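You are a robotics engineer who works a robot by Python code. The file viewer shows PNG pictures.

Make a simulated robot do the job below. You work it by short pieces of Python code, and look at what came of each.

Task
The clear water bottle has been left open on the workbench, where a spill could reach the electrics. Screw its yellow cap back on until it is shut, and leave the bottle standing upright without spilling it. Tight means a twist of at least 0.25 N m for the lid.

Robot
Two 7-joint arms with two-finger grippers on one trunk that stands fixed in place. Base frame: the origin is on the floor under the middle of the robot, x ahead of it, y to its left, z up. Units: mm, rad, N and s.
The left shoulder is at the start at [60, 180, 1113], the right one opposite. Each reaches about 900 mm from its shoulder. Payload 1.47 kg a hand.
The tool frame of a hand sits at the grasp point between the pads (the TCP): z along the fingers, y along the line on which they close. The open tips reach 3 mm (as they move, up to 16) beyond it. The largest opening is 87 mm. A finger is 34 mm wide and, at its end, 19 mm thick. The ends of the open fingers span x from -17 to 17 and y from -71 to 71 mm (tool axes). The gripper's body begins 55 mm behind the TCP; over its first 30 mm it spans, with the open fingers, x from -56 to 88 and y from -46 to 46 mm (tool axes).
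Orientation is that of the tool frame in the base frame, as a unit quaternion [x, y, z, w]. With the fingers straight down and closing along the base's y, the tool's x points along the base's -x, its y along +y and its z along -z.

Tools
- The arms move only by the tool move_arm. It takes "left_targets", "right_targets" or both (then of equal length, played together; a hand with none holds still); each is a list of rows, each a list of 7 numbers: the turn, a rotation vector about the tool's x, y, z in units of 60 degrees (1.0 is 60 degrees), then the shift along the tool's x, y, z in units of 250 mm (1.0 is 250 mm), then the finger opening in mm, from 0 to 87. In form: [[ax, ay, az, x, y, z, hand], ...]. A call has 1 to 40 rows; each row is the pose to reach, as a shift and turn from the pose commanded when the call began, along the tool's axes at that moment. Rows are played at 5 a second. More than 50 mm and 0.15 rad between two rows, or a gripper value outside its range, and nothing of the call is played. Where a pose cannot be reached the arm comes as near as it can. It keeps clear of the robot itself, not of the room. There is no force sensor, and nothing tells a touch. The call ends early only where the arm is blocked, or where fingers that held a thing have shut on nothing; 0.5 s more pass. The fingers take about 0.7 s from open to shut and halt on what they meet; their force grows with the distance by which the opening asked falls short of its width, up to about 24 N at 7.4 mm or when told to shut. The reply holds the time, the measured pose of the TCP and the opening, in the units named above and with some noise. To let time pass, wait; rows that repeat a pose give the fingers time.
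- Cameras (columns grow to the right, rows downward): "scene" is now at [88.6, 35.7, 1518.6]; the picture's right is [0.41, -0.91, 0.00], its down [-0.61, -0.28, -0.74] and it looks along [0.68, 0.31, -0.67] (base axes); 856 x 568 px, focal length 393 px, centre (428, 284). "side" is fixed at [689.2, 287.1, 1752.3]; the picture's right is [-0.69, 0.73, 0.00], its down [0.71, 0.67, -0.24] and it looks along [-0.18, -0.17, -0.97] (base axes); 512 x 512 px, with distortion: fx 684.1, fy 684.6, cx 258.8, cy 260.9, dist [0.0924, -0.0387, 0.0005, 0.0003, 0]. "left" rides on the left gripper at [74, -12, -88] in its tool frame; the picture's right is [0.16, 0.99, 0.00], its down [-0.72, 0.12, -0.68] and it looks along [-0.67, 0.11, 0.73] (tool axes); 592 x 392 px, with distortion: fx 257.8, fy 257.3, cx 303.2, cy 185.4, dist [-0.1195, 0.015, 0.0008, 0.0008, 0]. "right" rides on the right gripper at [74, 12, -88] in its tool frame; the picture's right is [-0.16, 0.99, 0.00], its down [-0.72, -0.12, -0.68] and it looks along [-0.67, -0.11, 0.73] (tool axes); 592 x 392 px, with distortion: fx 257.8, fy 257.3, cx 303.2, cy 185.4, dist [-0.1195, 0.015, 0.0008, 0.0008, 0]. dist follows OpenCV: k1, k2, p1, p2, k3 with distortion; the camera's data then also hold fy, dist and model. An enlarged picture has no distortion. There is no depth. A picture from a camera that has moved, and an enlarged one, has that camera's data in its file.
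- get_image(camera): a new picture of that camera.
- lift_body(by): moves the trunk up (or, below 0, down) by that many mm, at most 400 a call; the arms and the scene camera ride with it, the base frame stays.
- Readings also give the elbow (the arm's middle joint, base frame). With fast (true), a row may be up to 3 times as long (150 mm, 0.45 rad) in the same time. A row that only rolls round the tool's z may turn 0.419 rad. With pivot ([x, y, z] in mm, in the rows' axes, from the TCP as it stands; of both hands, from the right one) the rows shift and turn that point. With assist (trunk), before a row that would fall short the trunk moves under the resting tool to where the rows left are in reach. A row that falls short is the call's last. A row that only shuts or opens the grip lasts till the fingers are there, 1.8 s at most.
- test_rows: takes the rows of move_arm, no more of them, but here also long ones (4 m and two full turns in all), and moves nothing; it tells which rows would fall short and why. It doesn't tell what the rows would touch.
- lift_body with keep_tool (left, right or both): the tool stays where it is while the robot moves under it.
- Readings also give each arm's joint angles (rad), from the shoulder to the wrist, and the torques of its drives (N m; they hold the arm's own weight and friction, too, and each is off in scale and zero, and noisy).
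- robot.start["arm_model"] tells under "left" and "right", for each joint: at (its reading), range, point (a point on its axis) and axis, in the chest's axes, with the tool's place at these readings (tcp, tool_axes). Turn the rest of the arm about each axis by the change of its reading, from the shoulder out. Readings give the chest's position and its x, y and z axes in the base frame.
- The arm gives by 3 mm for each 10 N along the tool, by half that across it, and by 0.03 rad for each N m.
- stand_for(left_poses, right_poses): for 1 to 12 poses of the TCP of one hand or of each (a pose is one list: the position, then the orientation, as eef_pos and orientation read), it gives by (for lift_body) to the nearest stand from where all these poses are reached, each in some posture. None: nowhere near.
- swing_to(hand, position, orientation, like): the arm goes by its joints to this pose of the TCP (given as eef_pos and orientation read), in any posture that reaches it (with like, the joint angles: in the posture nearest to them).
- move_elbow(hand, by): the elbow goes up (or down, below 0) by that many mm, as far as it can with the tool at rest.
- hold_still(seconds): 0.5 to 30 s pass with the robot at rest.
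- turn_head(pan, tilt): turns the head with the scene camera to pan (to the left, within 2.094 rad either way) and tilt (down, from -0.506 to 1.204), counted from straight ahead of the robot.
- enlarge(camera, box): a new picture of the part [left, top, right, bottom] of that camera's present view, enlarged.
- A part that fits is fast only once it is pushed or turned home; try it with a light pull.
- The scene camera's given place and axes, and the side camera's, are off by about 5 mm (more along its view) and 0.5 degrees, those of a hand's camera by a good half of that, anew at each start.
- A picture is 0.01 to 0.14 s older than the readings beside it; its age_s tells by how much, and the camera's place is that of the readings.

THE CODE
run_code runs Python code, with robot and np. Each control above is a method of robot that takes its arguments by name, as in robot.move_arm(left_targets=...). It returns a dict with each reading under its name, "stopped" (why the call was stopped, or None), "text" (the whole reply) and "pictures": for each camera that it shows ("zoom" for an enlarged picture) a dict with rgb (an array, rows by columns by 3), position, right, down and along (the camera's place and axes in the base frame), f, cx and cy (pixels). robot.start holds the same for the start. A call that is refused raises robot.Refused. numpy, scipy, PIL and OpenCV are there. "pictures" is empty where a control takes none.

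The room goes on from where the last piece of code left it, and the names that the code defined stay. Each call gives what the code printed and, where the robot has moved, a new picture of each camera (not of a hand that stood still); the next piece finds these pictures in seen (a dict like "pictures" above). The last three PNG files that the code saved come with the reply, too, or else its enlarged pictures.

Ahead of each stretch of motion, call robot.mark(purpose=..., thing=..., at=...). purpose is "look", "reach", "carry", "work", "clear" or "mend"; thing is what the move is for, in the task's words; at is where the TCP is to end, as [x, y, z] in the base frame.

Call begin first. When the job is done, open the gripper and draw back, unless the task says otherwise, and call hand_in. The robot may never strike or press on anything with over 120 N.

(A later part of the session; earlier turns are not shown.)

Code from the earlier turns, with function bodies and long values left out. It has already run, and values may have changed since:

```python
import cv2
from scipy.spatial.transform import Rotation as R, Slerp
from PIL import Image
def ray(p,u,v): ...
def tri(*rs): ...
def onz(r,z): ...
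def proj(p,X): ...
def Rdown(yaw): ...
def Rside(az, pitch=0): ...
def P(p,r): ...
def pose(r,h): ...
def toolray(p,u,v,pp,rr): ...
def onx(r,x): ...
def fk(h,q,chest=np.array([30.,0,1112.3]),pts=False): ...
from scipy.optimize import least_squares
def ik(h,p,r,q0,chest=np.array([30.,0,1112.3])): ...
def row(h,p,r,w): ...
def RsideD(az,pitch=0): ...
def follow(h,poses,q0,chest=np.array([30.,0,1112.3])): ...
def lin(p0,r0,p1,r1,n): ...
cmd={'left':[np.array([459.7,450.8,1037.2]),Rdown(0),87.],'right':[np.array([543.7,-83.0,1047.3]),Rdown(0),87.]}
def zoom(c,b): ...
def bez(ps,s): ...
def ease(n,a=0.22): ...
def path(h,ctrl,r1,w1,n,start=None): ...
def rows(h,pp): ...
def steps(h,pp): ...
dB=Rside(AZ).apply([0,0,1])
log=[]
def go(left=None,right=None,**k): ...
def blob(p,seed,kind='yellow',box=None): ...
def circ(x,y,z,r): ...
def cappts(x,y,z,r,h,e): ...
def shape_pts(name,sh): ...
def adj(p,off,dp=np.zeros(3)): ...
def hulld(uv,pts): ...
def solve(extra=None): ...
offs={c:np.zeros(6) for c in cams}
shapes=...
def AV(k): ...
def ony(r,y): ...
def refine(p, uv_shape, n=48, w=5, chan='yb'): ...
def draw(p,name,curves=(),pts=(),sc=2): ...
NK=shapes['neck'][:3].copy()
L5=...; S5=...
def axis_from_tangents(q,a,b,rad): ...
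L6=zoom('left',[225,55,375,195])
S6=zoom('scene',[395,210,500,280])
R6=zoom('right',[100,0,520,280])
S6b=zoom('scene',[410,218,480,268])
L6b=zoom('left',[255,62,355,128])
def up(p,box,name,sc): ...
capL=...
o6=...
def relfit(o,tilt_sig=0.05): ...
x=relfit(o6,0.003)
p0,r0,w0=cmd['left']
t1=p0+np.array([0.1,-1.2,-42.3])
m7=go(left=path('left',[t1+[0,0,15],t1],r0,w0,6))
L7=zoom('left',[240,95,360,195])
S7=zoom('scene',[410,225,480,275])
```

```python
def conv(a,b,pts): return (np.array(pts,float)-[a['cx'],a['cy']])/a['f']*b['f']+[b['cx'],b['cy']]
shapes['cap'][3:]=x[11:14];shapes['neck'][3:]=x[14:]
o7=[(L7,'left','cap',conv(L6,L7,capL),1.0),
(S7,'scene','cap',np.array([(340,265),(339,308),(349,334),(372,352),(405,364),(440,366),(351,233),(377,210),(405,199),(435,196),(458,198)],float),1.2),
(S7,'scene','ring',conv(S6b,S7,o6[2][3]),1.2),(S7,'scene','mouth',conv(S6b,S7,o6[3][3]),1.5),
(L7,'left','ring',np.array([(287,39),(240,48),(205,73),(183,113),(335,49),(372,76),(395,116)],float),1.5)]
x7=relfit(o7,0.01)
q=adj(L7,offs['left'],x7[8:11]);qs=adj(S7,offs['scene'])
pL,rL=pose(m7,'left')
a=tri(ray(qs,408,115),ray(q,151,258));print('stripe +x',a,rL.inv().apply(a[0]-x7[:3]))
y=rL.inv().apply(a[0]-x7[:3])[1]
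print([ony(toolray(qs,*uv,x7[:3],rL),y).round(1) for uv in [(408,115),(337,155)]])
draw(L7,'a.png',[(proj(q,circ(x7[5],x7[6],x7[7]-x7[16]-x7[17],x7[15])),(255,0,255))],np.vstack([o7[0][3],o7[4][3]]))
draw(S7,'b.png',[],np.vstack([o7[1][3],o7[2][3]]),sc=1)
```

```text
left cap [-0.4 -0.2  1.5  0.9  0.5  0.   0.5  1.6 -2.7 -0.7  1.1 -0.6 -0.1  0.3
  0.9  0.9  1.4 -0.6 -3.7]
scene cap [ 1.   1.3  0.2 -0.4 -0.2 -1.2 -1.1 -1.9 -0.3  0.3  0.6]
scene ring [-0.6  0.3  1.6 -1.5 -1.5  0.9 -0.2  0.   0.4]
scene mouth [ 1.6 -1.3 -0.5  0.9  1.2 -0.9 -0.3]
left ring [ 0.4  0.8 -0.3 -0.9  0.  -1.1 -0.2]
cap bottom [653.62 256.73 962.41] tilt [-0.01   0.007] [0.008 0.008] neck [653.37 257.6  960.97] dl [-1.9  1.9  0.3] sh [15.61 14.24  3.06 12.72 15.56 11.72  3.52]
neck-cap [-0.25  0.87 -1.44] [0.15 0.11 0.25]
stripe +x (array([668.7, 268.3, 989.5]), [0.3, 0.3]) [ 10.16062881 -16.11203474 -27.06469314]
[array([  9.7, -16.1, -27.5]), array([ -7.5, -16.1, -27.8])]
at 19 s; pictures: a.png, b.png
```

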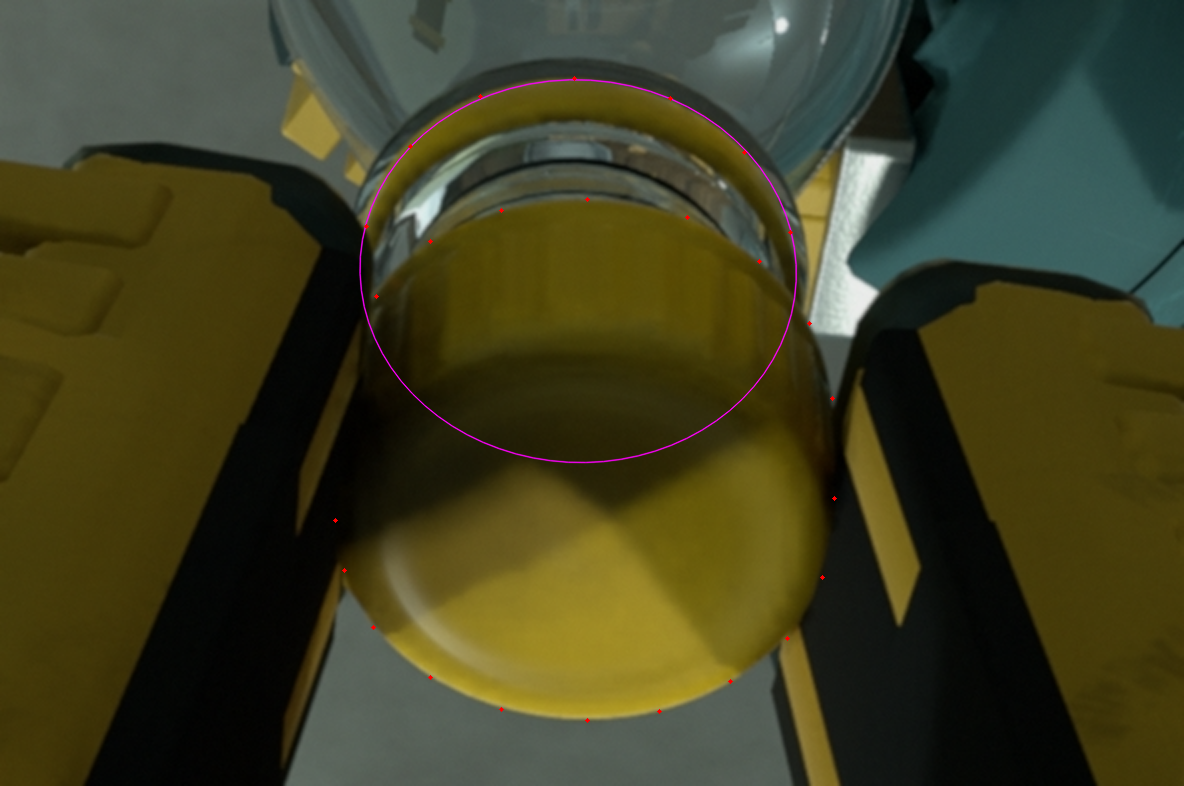

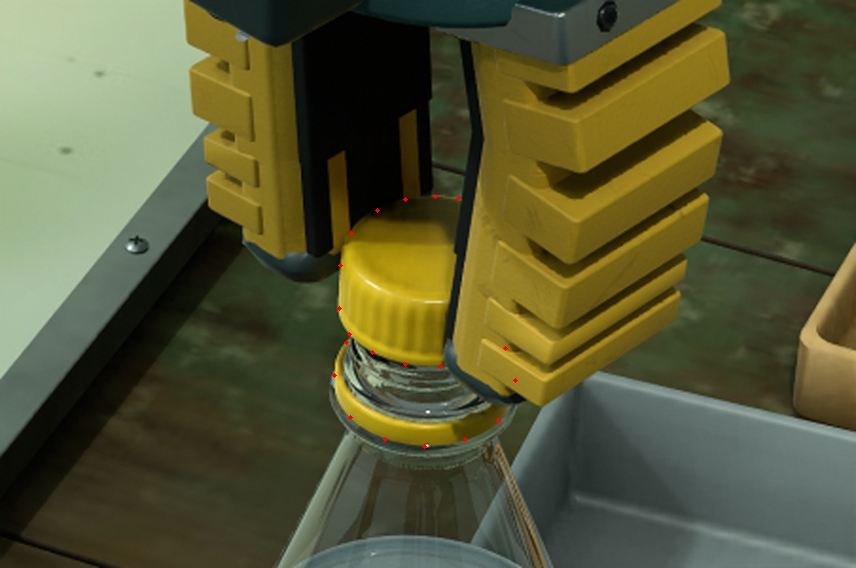

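```python
p0,r0,w0=cmd['left'];d=np.array([-0.25,0.9,0])
m8=go(left=[(p0+d+[0,0,-z],r0,w0) for z in (0.8,3,6,9,10.5)])
L8=zoom('left',[240,95,360,195]); S8=zoom('scene',[410,225,480,275])
```

```text
None
t: 20.5
left_eef_pos: [653.3, 256.3, 972.7]
left_orientation: [0.985, -0.175, 0.0, 0.0]
left_width: 22.9
left_joint angles: [-0.234, 0.756, -0.48, 1.218, -0.028, 1.183, 2.679]
left_joint torques: [-8.01, -23.32, -1.3, -4.38, 0.05, -0.01, -0.01]
left_elbow: [327.8, 218.3, 1257.8]
right_eef_pos: [656.5, 259.3, 830.2]
right_orientation: [0.653, 0.271, 0.654, -0.27]
right_width: 61.2
right_joint angles: [0.258, 1.869, 1.145, 1.419, -0.548, -0.538, 1.791]
right_joint torques: [-8.54, -14.72, 12.65, 3.44, -0.68, -0.26, -0.07]
right_elbow: [400.1, -188.4, 878.8]
left joints allow a turn about the tool's z of: [6.109, -0.873]
trunk travel left (down, up): [-12.0, 218.0]
chest position: [29.2, 1.3, 1013.6]
chest axes: [[1.0, 0.0, 0.0002], [0.0, 1.0, 0.0], [-0.0002, 0.0, 1.0]]
head pan, tilt: [0.426, 0.731]
left err [-0.2 -0.1  3.5] [-0.     -0.     -0.0026]
right err [1.1 0.  0.2] [-0.0008 -0.0018 -0.0005]
at 21 s; pictures: scene, right, left, side, 091_zoom.png, 092_zoom.png
```

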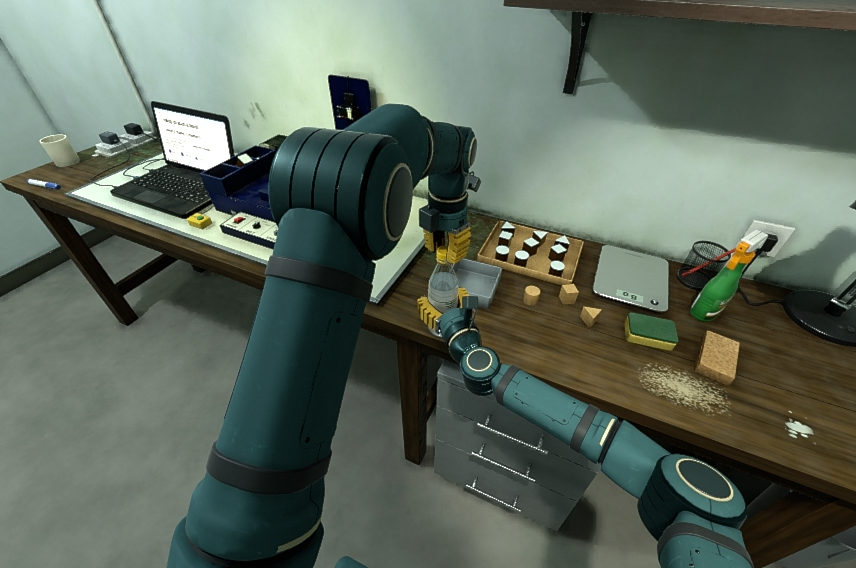

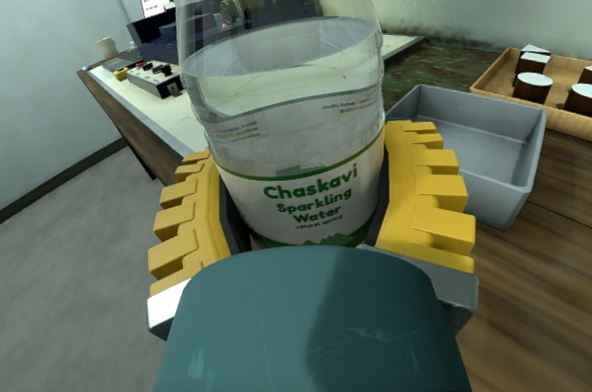

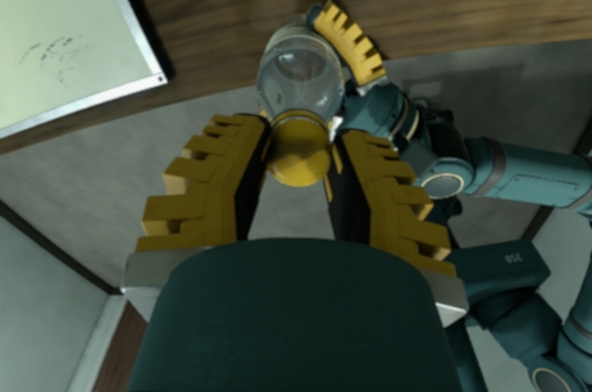

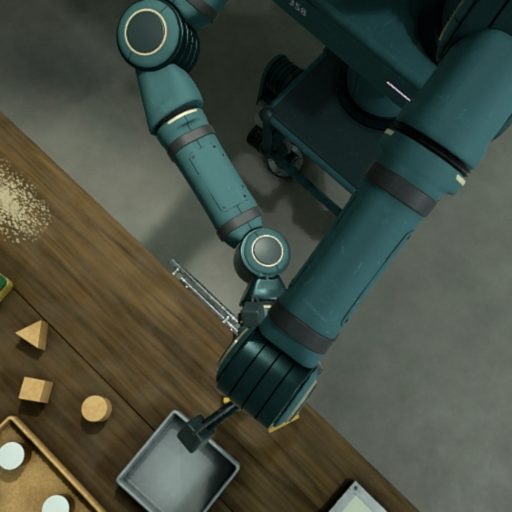

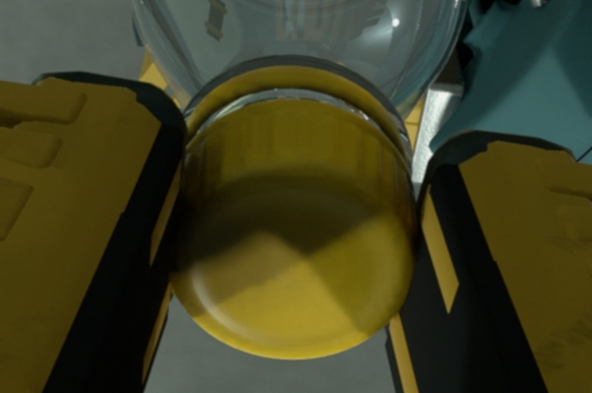

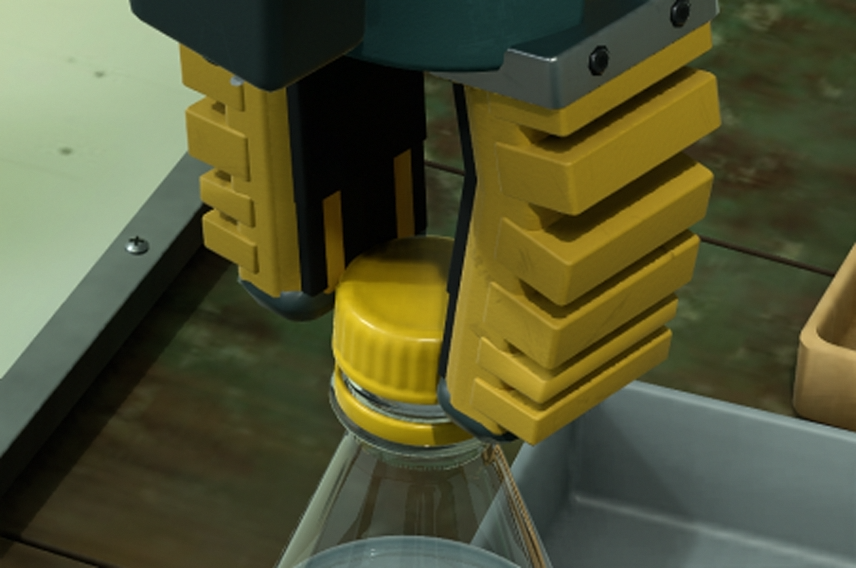

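```python
ECC=np.array([-0.8,0,0])
def twist(deg,dz,n,w=None,a=0.2):
    p0,r0,w0=cmd['left'];w=w0 if w is None else w;c=p0+r0.apply(ECC);rw=[]
    for s in ease(n,a):
        th=np.radians(deg)*s;r=r0*R.from_rotvec([0,0,th]);p=c-r.apply(ECC)+[0,0,-dz*s]
        rw.append([0,0,float(th/np.radians(60))]+[float(v) for v in r0.inv().apply(p-p0)/250]+[float(w)])
    m=robot.move_arm(left_targets=rw);cmd['left']=[p,r,w];log.append((m,{h:list(cmd[h]) for h in cmd}))
    print(m['stopped']);print(m['text'])
    for h in cmd:
        pp,rr=pose(m,h);print(h,'err',(pp-cmd[h][0]).round(1),(rr*cmd[h][1].inv()).as_rotvec().round(4))
    return m
robot.mark(purpose='work',thing='yellow cap',at=[float(v) for v in cmd['left'][0]+[0,0,-1]])
try: m9=twist(250,1.0,22)
except robot.Refused as e:
    print('refused',e); m9=twist(250,1.0,34)
L9=zoom('left',[240,95,360,195]); S9=zoom('scene',[410,225,480,275]); R9=zoom('right',[100,0,520,280])
```

```text
None
t: 25.3
left_eef_pos: [651.3, 256.3, 968.9]
left_orientation: [0.704, 0.71, -0.002, 0.001]
left_width: 22.8
left_joint angles: [0.267, 0.74, 0.405, 1.227, -0.642, 1.297, -1.318]
left_joint torques: [-8.49, -28.36, 2.36, -3.45, -0.01, -0.12, -0.18]
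left_elbow: [323.1, 316.6, 1224.9]
right_eef_pos: [656.4, 259.2, 830.2]
right_orientation: [0.654, 0.269, 0.654, -0.269]
right_width: 61.2
right_joint angles: [0.258, 1.868, 1.145, 1.422, -0.543, -0.545, 1.789]
right_joint torques: [-8.82, -14.47, 12.99, 3.54, -0.99, -0.35, -0.06]
right_elbow: [400.1, -188.4, 878.8]
left joints allow a turn about the tool's z of: [1.745, -5.236]
trunk travel left (down, up): [-12.0, 218.0]
chest position: [29.3, 1.3, 1012.8]
chest axes: [[1.0, 0.0, 0.0001], [0.0, 1.0, 0.0], [-0.0001, 0.0, 1.0]]
head pan, tilt: [0.426, 0.731]
left err [-1.5 -1.2  0.7] [-0.0042  0.0014  0.0085]
right err [ 1.  -0.1  0.2] [ 0.     0.    -0.005]
at 25 s; pictures: scene, right, left, side, 095_zoom.png, 096_zoom.png, 097_zoom.png
```

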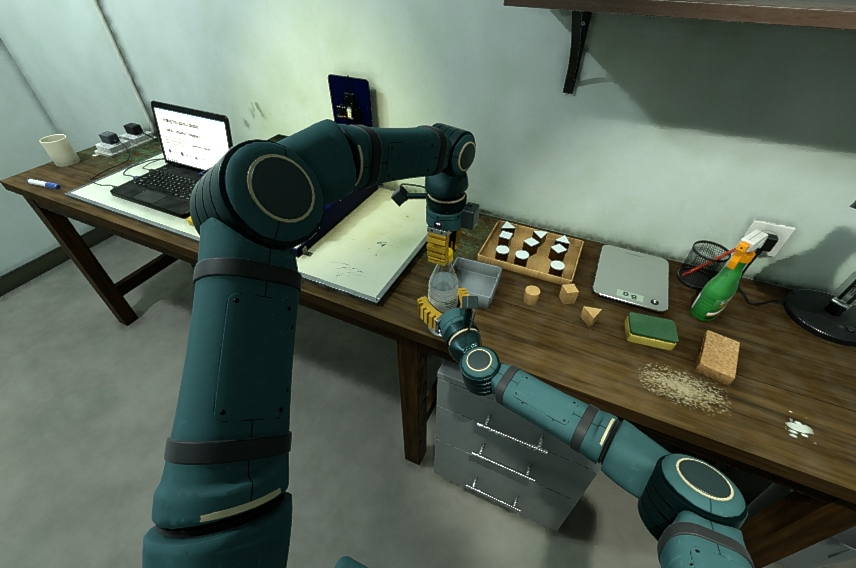

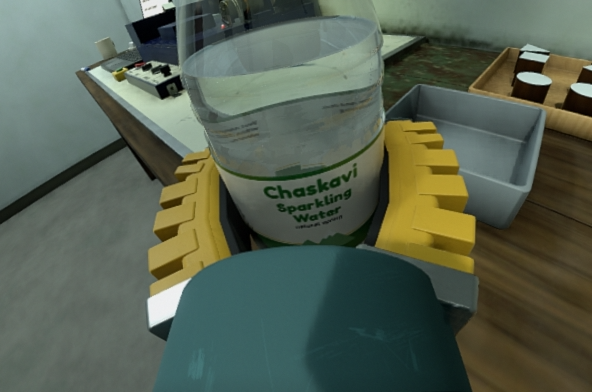

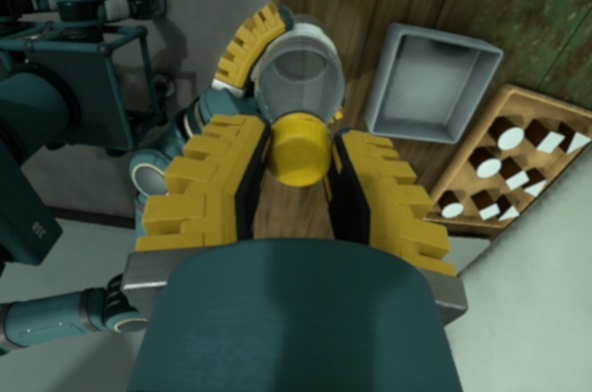

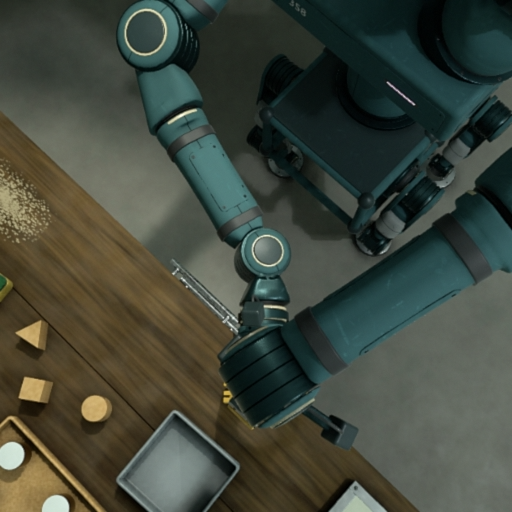

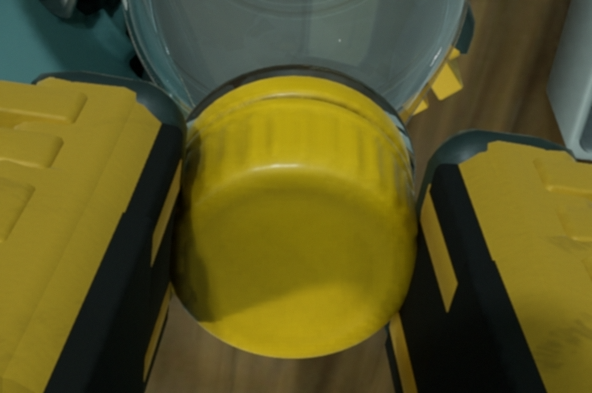

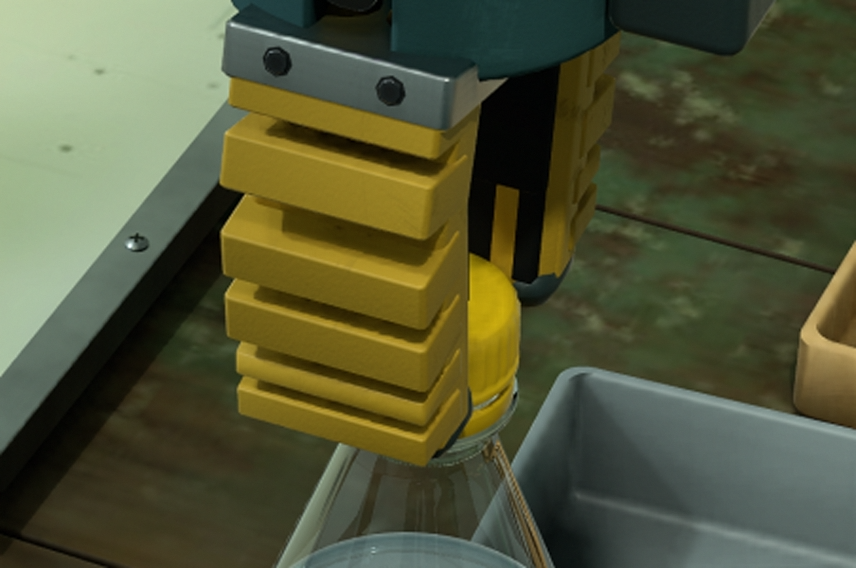

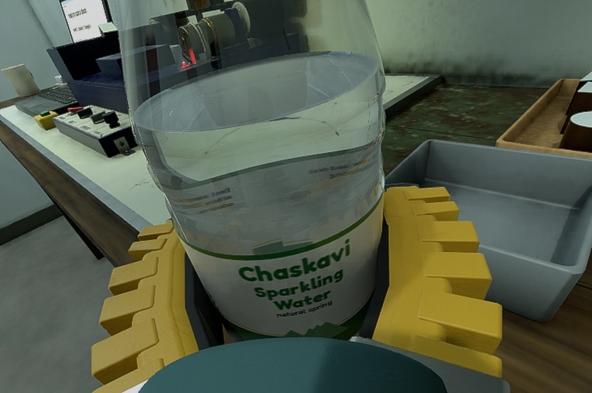

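```python
m10=twist(35,0.5,5,a=0.3)
L10=zoom('left',[240,95,360,195]); S10=zoom('scene',[410,225,480,275]); R10=zoom('right',[100,0,520,280])
```

```text
None
t: 26.8
left_eef_pos: [653.6, 256.7, 969.0]
left_orientation: [0.884, 0.467, 0.0, 0.002]
left_width: 23.1
left_joint angles: [0.335, 0.766, 0.538, 1.223, -0.735, 1.333, -1.873]
left_joint torques: [-8.6, -28.66, 2.55, -3.44, -0.14, -0.09, -0.38]
left_elbow: [328.0, 329.8, 1211.6]
right_eef_pos: [656.0, 259.1, 829.6]
right_orientation: [0.654, 0.267, 0.655, -0.267]
right_width: 60.9
right_joint angles: [0.255, 1.866, 1.143, 1.424, -0.532, -0.557, 1.784]
right_joint torques: [-6.81, -14.65, 13.25, 2.18, -0.97, -0.26, 0.01]
right_elbow: [400.1, -188.4, 878.8]
left joints allow a turn about the tool's z of: [1.222, -5.76]
trunk travel left (down, up): [-12.0, 218.0]
chest position: [29.9, -0.1, 1011.8]
chest axes: [[1.0, 0.0, 0.0002], [0.0, 1.0, 0.0], [-0.0002, 0.0, 1.0]]
head pan, tilt: [0.426, 0.731]
left err [ 0.4 -0.7  1.3] [-0.0035 -0.0018  0.0121]
right err [ 0.6 -0.2 -0.4] [ 0.0005 -0.0013 -0.0107]
at 27 s; pictures: scene, right, left, side, 100_zoom.png, 101_zoom.png, 102_zoom.png
```

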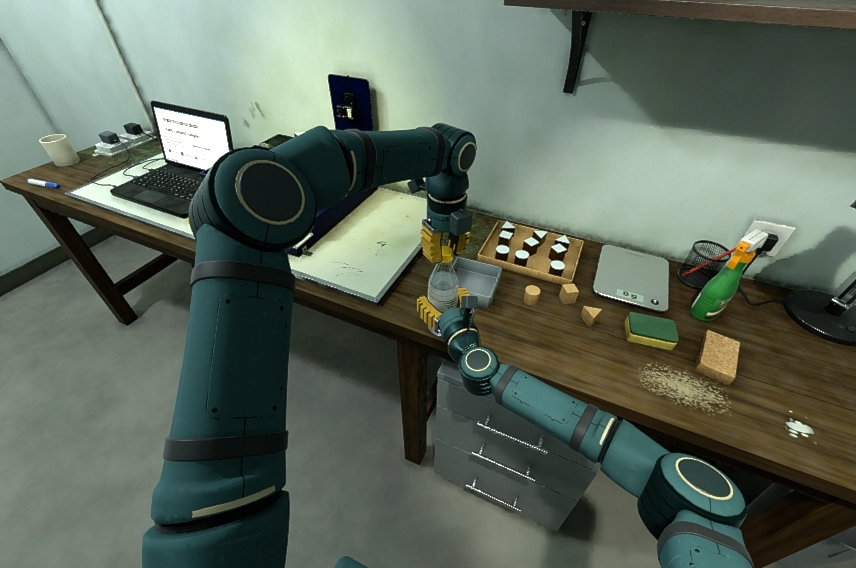

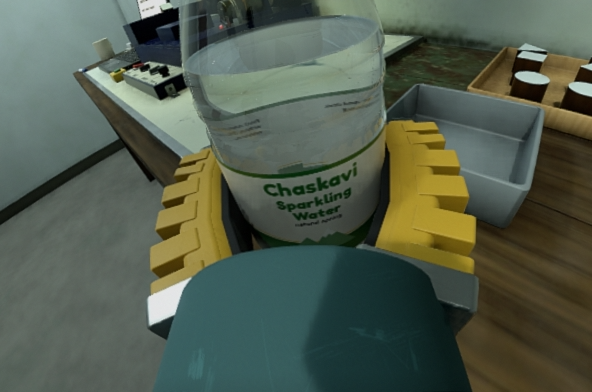

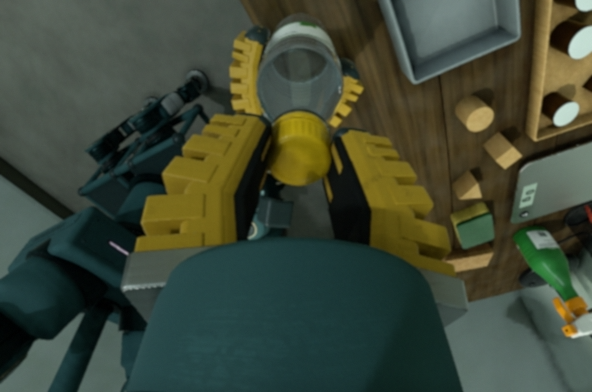

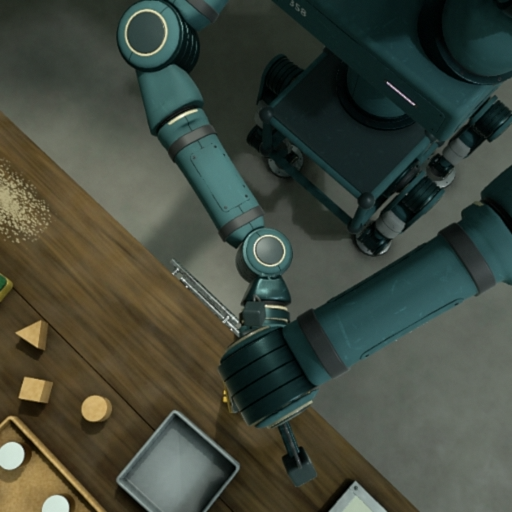

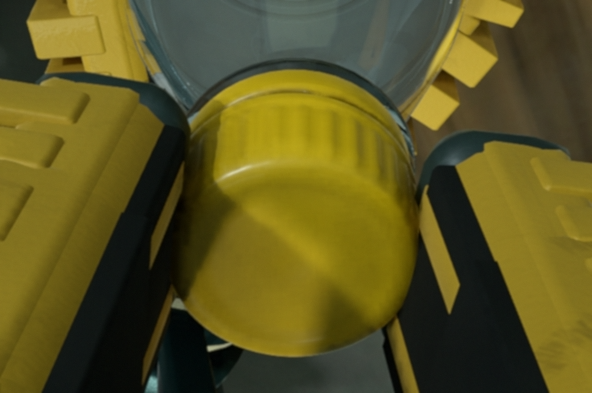

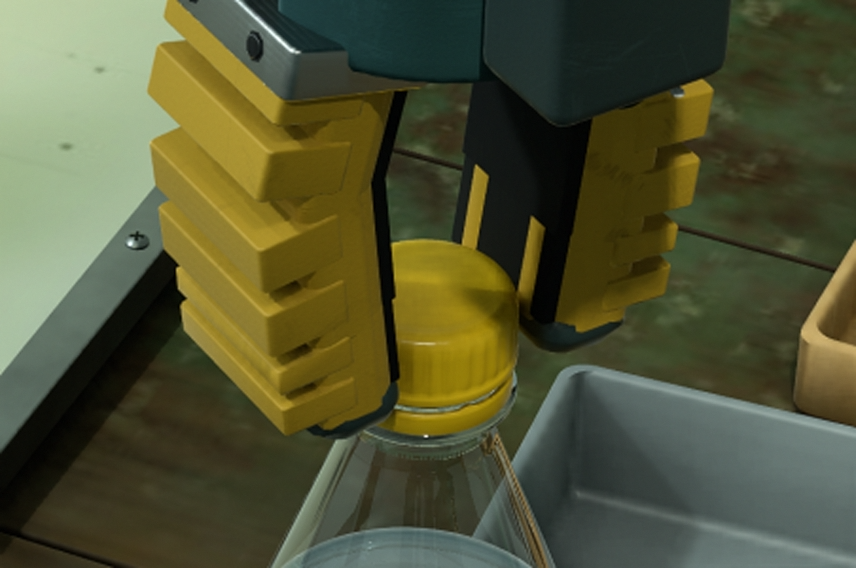

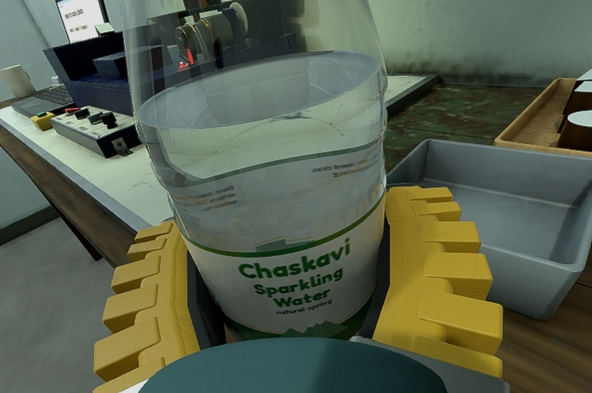

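```python
m11=twist(15,0.2,4,a=0.3)
L11=zoom('left',[240,95,360,195]); S11=zoom('scene',[410,225,480,275]); R11=zoom('right',[100,0,520,280])
```

```text
None
t: 28.1
left_eef_pos: [653.9, 256.4, 969.3]
left_orientation: [0.938, 0.347, 0.002, 0.001]
left_width: 22.3
left_joint angles: [0.356, 0.775, 0.578, 1.223, -0.763, 1.342, -2.126]
left_joint torques: [-8.55, -27.95, 2.65, -2.79, -0.03, 0.19, -0.31]
left_elbow: [326.9, 332.8, 1211.3]
right_eef_pos: [655.6, 258.4, 829.1]
right_orientation: [0.654, 0.269, 0.655, -0.267]
right_width: 61.1
right_joint angles: [0.257, 1.862, 1.141, 1.426, -0.534, -0.553, 1.782]
right_joint torques: [-9.04, -14.86, 13.07, 3.2, -0.89, 0.22, 0.05]
right_elbow: [400.7, -191.1, 880.3]
left joints allow a turn about the tool's z of: [0.873, -6.109]
trunk travel left (down, up): [-12.0, 218.0]
chest position: [30.0, -0.3, 1011.8]
chest axes: [[1.0, 0.0, 0.0001], [0.0, 1.0, 0.0002], [-0.0001, -0.0002, 1.0]]
head pan, tilt: [0.426, 0.731]
left err [ 0.5 -0.8  1.8] [-0.0005 -0.0044  0.0105]
right err [ 0.2 -0.9 -0.9] [-0.0021 -0.0024 -0.0081]
at 28 s; pictures: scene, right, left, side, 105_zoom.png, 106_zoom.png, 107_zoom.png
```

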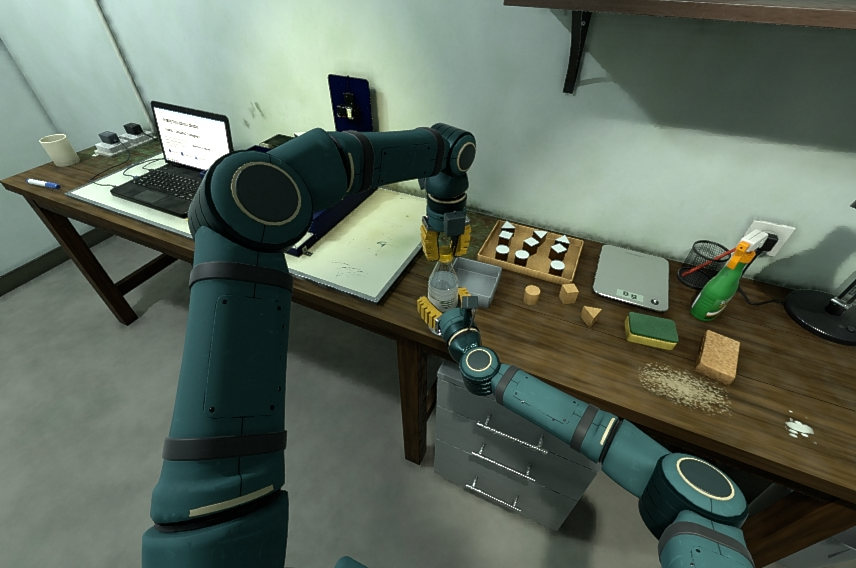

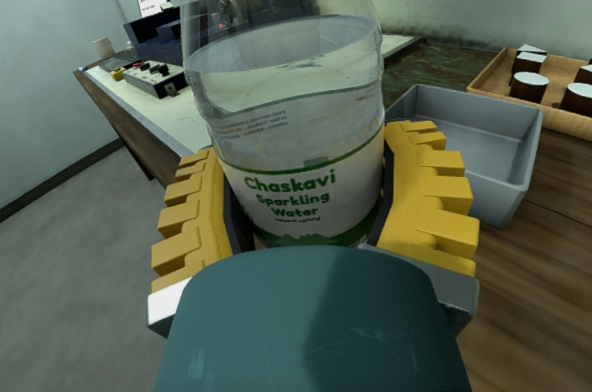

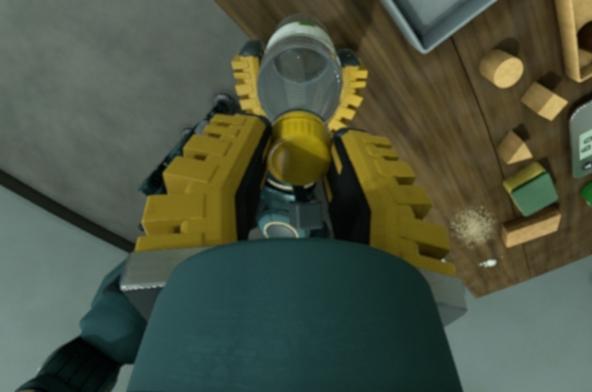

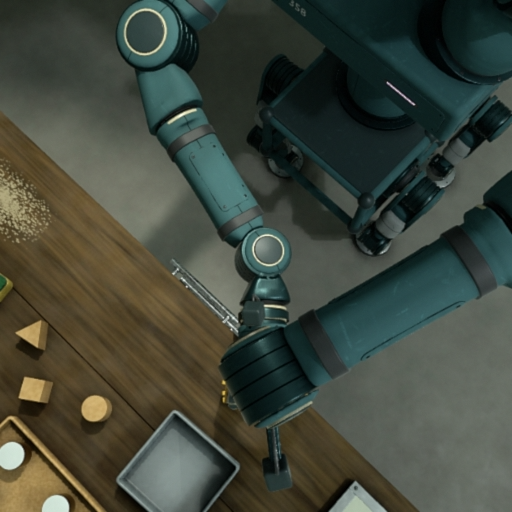

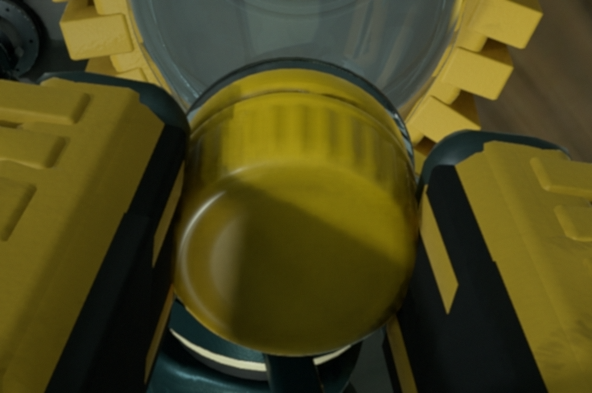

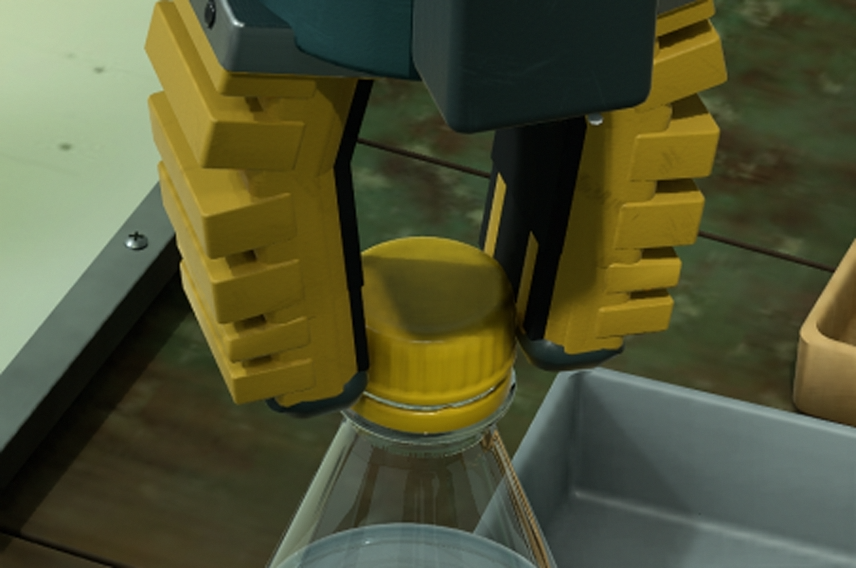

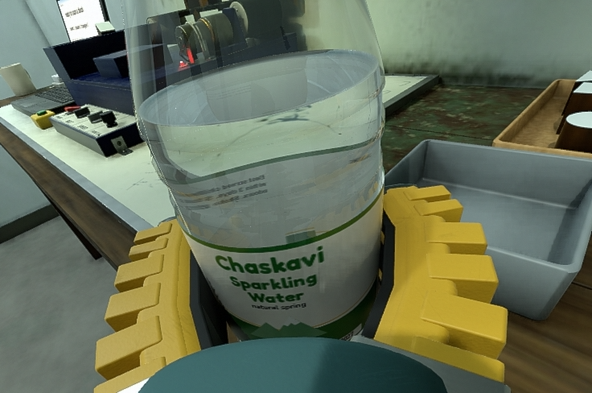

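```python
def gray(p): return cv2.cvtColor(p['rgb'].astype(np.uint8),cv2.COLOR_RGB2GRAY)
def track(a,b,mask,n=150):
    pts=cv2.goodFeaturesToTrack(gray(a),n,0.02,5,mask=mask)
    q,s,_=cv2.calcOpticalFlowPyrLK(gray(a),gray(b),pts,None,winSize=(21,21),maxLevel=3)
    bk,s2,_=cv2.calcOpticalFlowPyrLK(gray(b),gray(a),q,None,winSize=(21,21),maxLevel=3)
    k=(s[:,0]>0)&(np.linalg.norm(bk-pts,axis=2)[:,0]<0.5);return pts[k,0],q[k,0]
mk=np.zeros((393,592),np.uint8);mk[20:150,0:110]=1;mk[40:175,420:592]=1
for nm,p in (('250',R9),('285',R10),('300',R11)):
    a,b=track(R6,p,mk);X=np.array([onz(ray(R6,*u),770) for u in a]);k=np.linalg.norm(X-R6['position'],axis=1)<2500
    def f(x):
        q=dict(p);rr=R.from_rotvec(x[:3])
        for kk in ('right','down','along'): q[kk]=rr.apply(R6[kk])
        q['position']=R6['position']+x[3:];return np.r_[(proj(q,X[k])-b[k]).ravel(),x[3:]*0.1]
    s=least_squares(f,np.zeros(6),loss='soft_l1',f_scale=0.3).x
    print(nm,'right hand turned',s[:3].round(4),'-> N m',round(-s[2]/0.03,2),s[3:].round(1))
print('wrist torque',[m['left_joint torques'][6] for m,_ in log])
for nm,p,uv in (('start',R6,[(240,274),(351,249)]),('285',R10,[(238,270),(350,246)]),('300',R11,[(215,263),(323,254)])):
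    q=adj(p,offs['right']);out=[]
    e={'start':((184,238),(385,200)),'285':((189,242),(386,196)),'300':((186,234),(384,194))}[nm]
    c=axis_from_tangents(q,*e,32.5)
    for u in uv:
        o,d=ray(q,*u);oc=o[:2]-c;A=d[:2]@d[:2];Bq=oc@d[:2];t=(-Bq-np.sqrt(Bq*Bq-A*(oc@oc-32.5**2)))/A;v=oc+t*d[:2];out.append(round(np.degrees(np.arctan2(v[1],v[0])),1))
    print(nm,c.round(1),out)
S11b=zoom('scene',[385,235,515,345])
```

```text
250 right hand turned [ 0.0003  0.0021 -0.0032] -> N m 0.11 [ 0.3 -0.1  0.2]
285 right hand turned [ 0.0001  0.0025 -0.0113] -> N m 0.38 [-0.8  0.7  0.3]
300 right hand turned [-0.0028 -0.0017 -0.0088] -> N m 0.29 [-1.1 -0.4 -0.3]
wrist torque [-0.02, -0.06, 0.0, -0.07, -0.03, -0.07, -0.01, -0.18, -0.38, -0.31]
start [653.9 256.9] [np.float64(-153.9), np.float64(-100.0)]
285 [653.7 257.8] [np.float64(-156.5), np.float64(-102.0)]
300 [655.8 257.8] [np.float64(-170.4), np.float64(-115.4)]
at 28 s; pictures: 109_zoom.png
```

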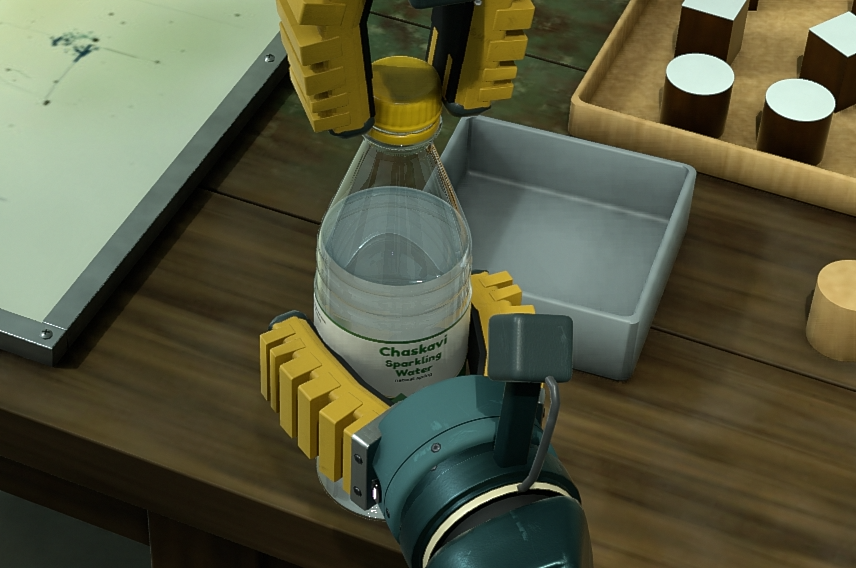

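```python
pl0,rl0,_=cmd['left'];pr0,rr0,wr0=cmd['right']
endL=np.array([590,320,1075.]);endR=pr0-dB*140+[0,0,10]
pl=[(pl0,rl0,55.)]+path('left',[pl0+[0,0,70],pl0+[-10,10,105],endL],rl0,87,17,start=(pl0,rl0,55.))
pr=[(pr0,rr0,wr0)]+[(pr0,rr0,w) for w in (58,62,66,72,80,87,87,87)]+path('right',[endR],rr0,87,9,start=(pr0,rr0,87.))
t=robot.test_rows(left_targets=rows('left',pl),right_targets=rows('right',pr))['text'];print(t,steps('left',pl),steps('right',pr))
if t.startswith('every row is in reach'):
    robot.mark(purpose='clear',thing='clear water bottle with its yellow cap',at=[float(v) for v in endL])
    m12=go(pl,pr)
    S12=zoom('scene',[400,240,545,340]); S12b=zoom('scene',[410,230,480,280]); R12=zoom('right',[200,0,440,180])
```

```text
every row is in reach (np.float64(12.405394374580725), 0.0) (np.float64(18.563215547089655), 0.0)
None
t: 32.8
left_eef_pos: [590.8, 320.0, 1074.5]
left_orientation: [0.94, 0.342, 0.0, 0.0]
left_width: 86.8
left_joint angles: [0.475, 0.518, 0.616, 1.29, -0.642, 1.471, -2.279]
left_joint torques: [-8.22, -26.31, 2.36, -4.58, 0.02, 0.06, -0.04]
left_elbow: [252.7, 353.9, 1270.6]
right_eef_pos: [556.0, 159.8, 840.3]
right_orientation: [0.653, 0.271, 0.653, -0.27]
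right_width: 87.2
right_joint angles: [0.574, 1.735, 1.011, 1.977, -0.497, -0.761, 1.684]
right_joint torques: [-6.15, -11.38, 13.21, 2.83, -1.14, -0.14, 0.07]
right_elbow: [378.2, -309.1, 883.9]
left joints allow a turn about the tool's z of: [0.873, -5.585]
right joints allow a turn about the tool's z of: [1.92, -6.283]
trunk travel left (down, up): [-12.0, 218.0]
chest position: [30.2, 0.8, 1012.7]
chest axes: [[1.0, 0.0, -0.0001], [0.0, 1.0, 0.0], [0.0001, 0.0, 1.0]]
head pan, tilt: [0.426, 0.731]
left err [ 0.8  0.  -0.5] [ 0.      0.     -0.0002]
right err [-0.4 -0.5  0.3] [-0.0013 -0.0005  0.    ]
at 33 s; pictures: scene, right, left, side, 112_zoom.png, 113_zoom.png, 114_zoom.png
```

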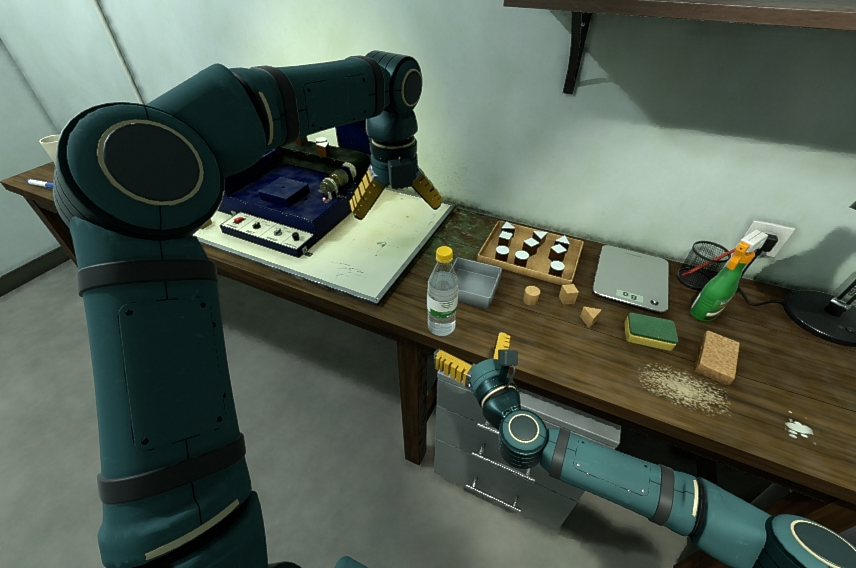

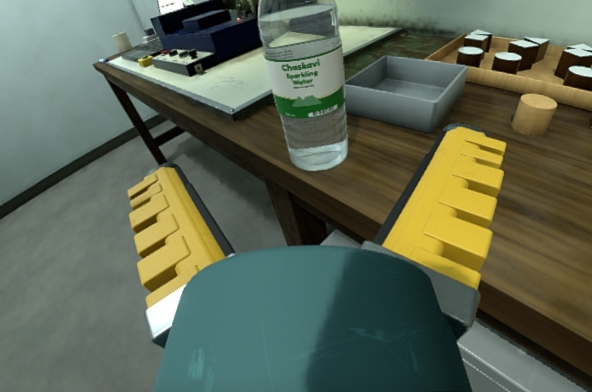

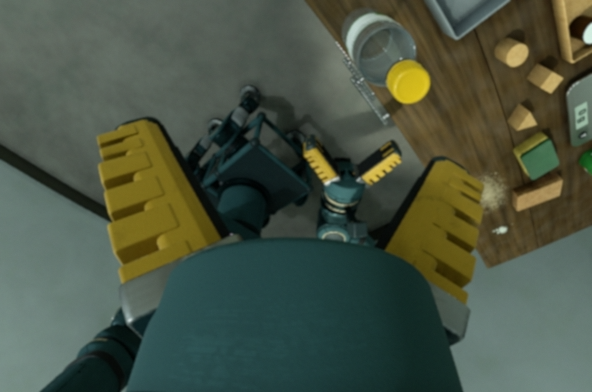

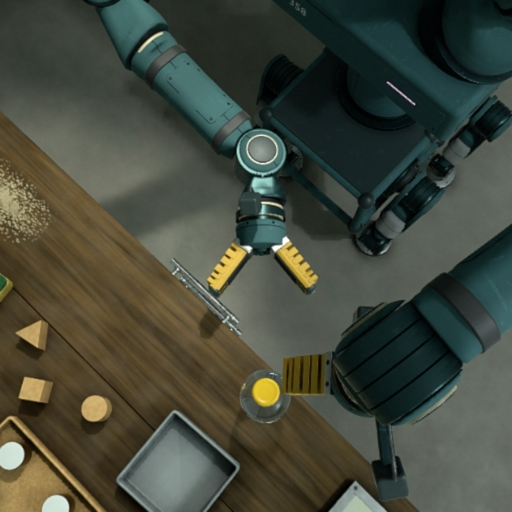

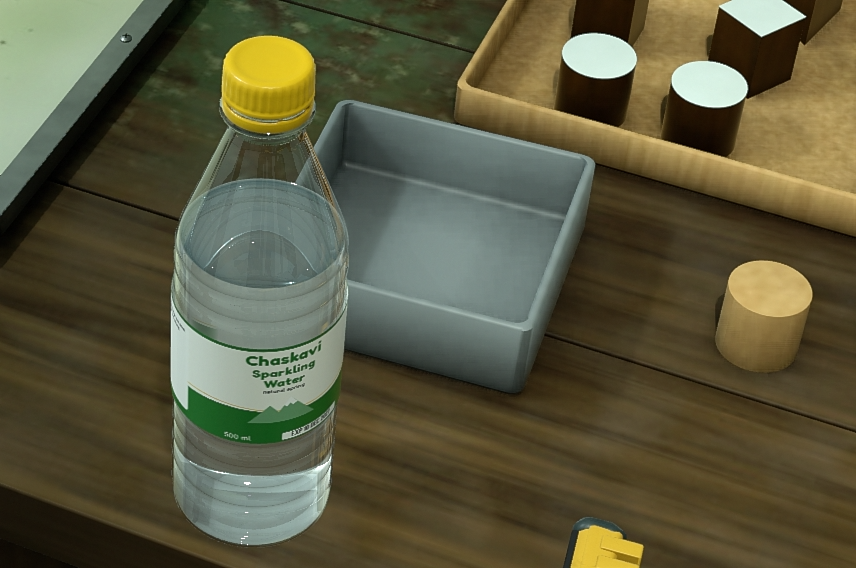

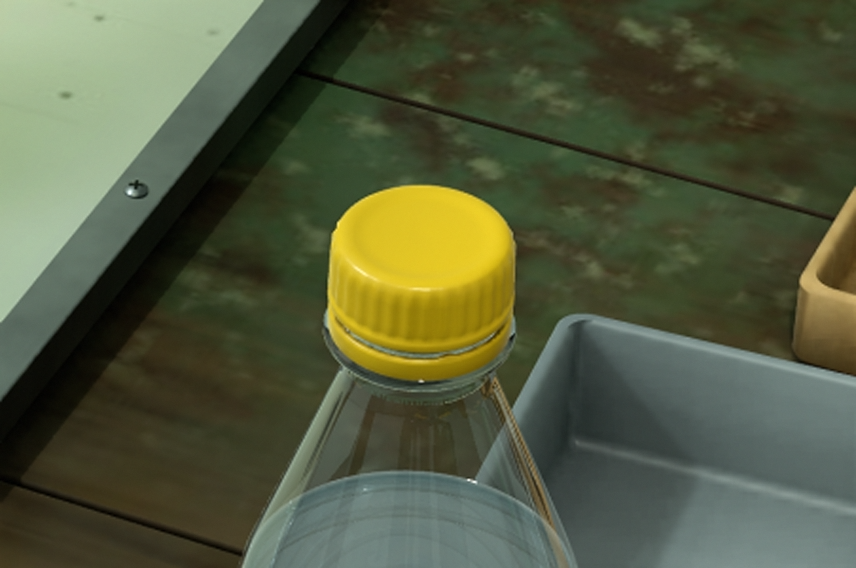

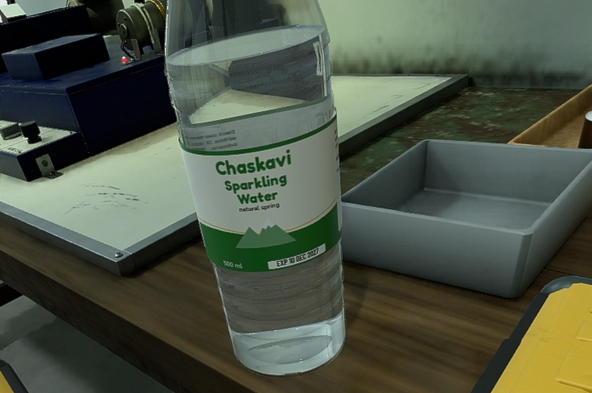

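Request:
hand_in()

```text
Handed in.
```

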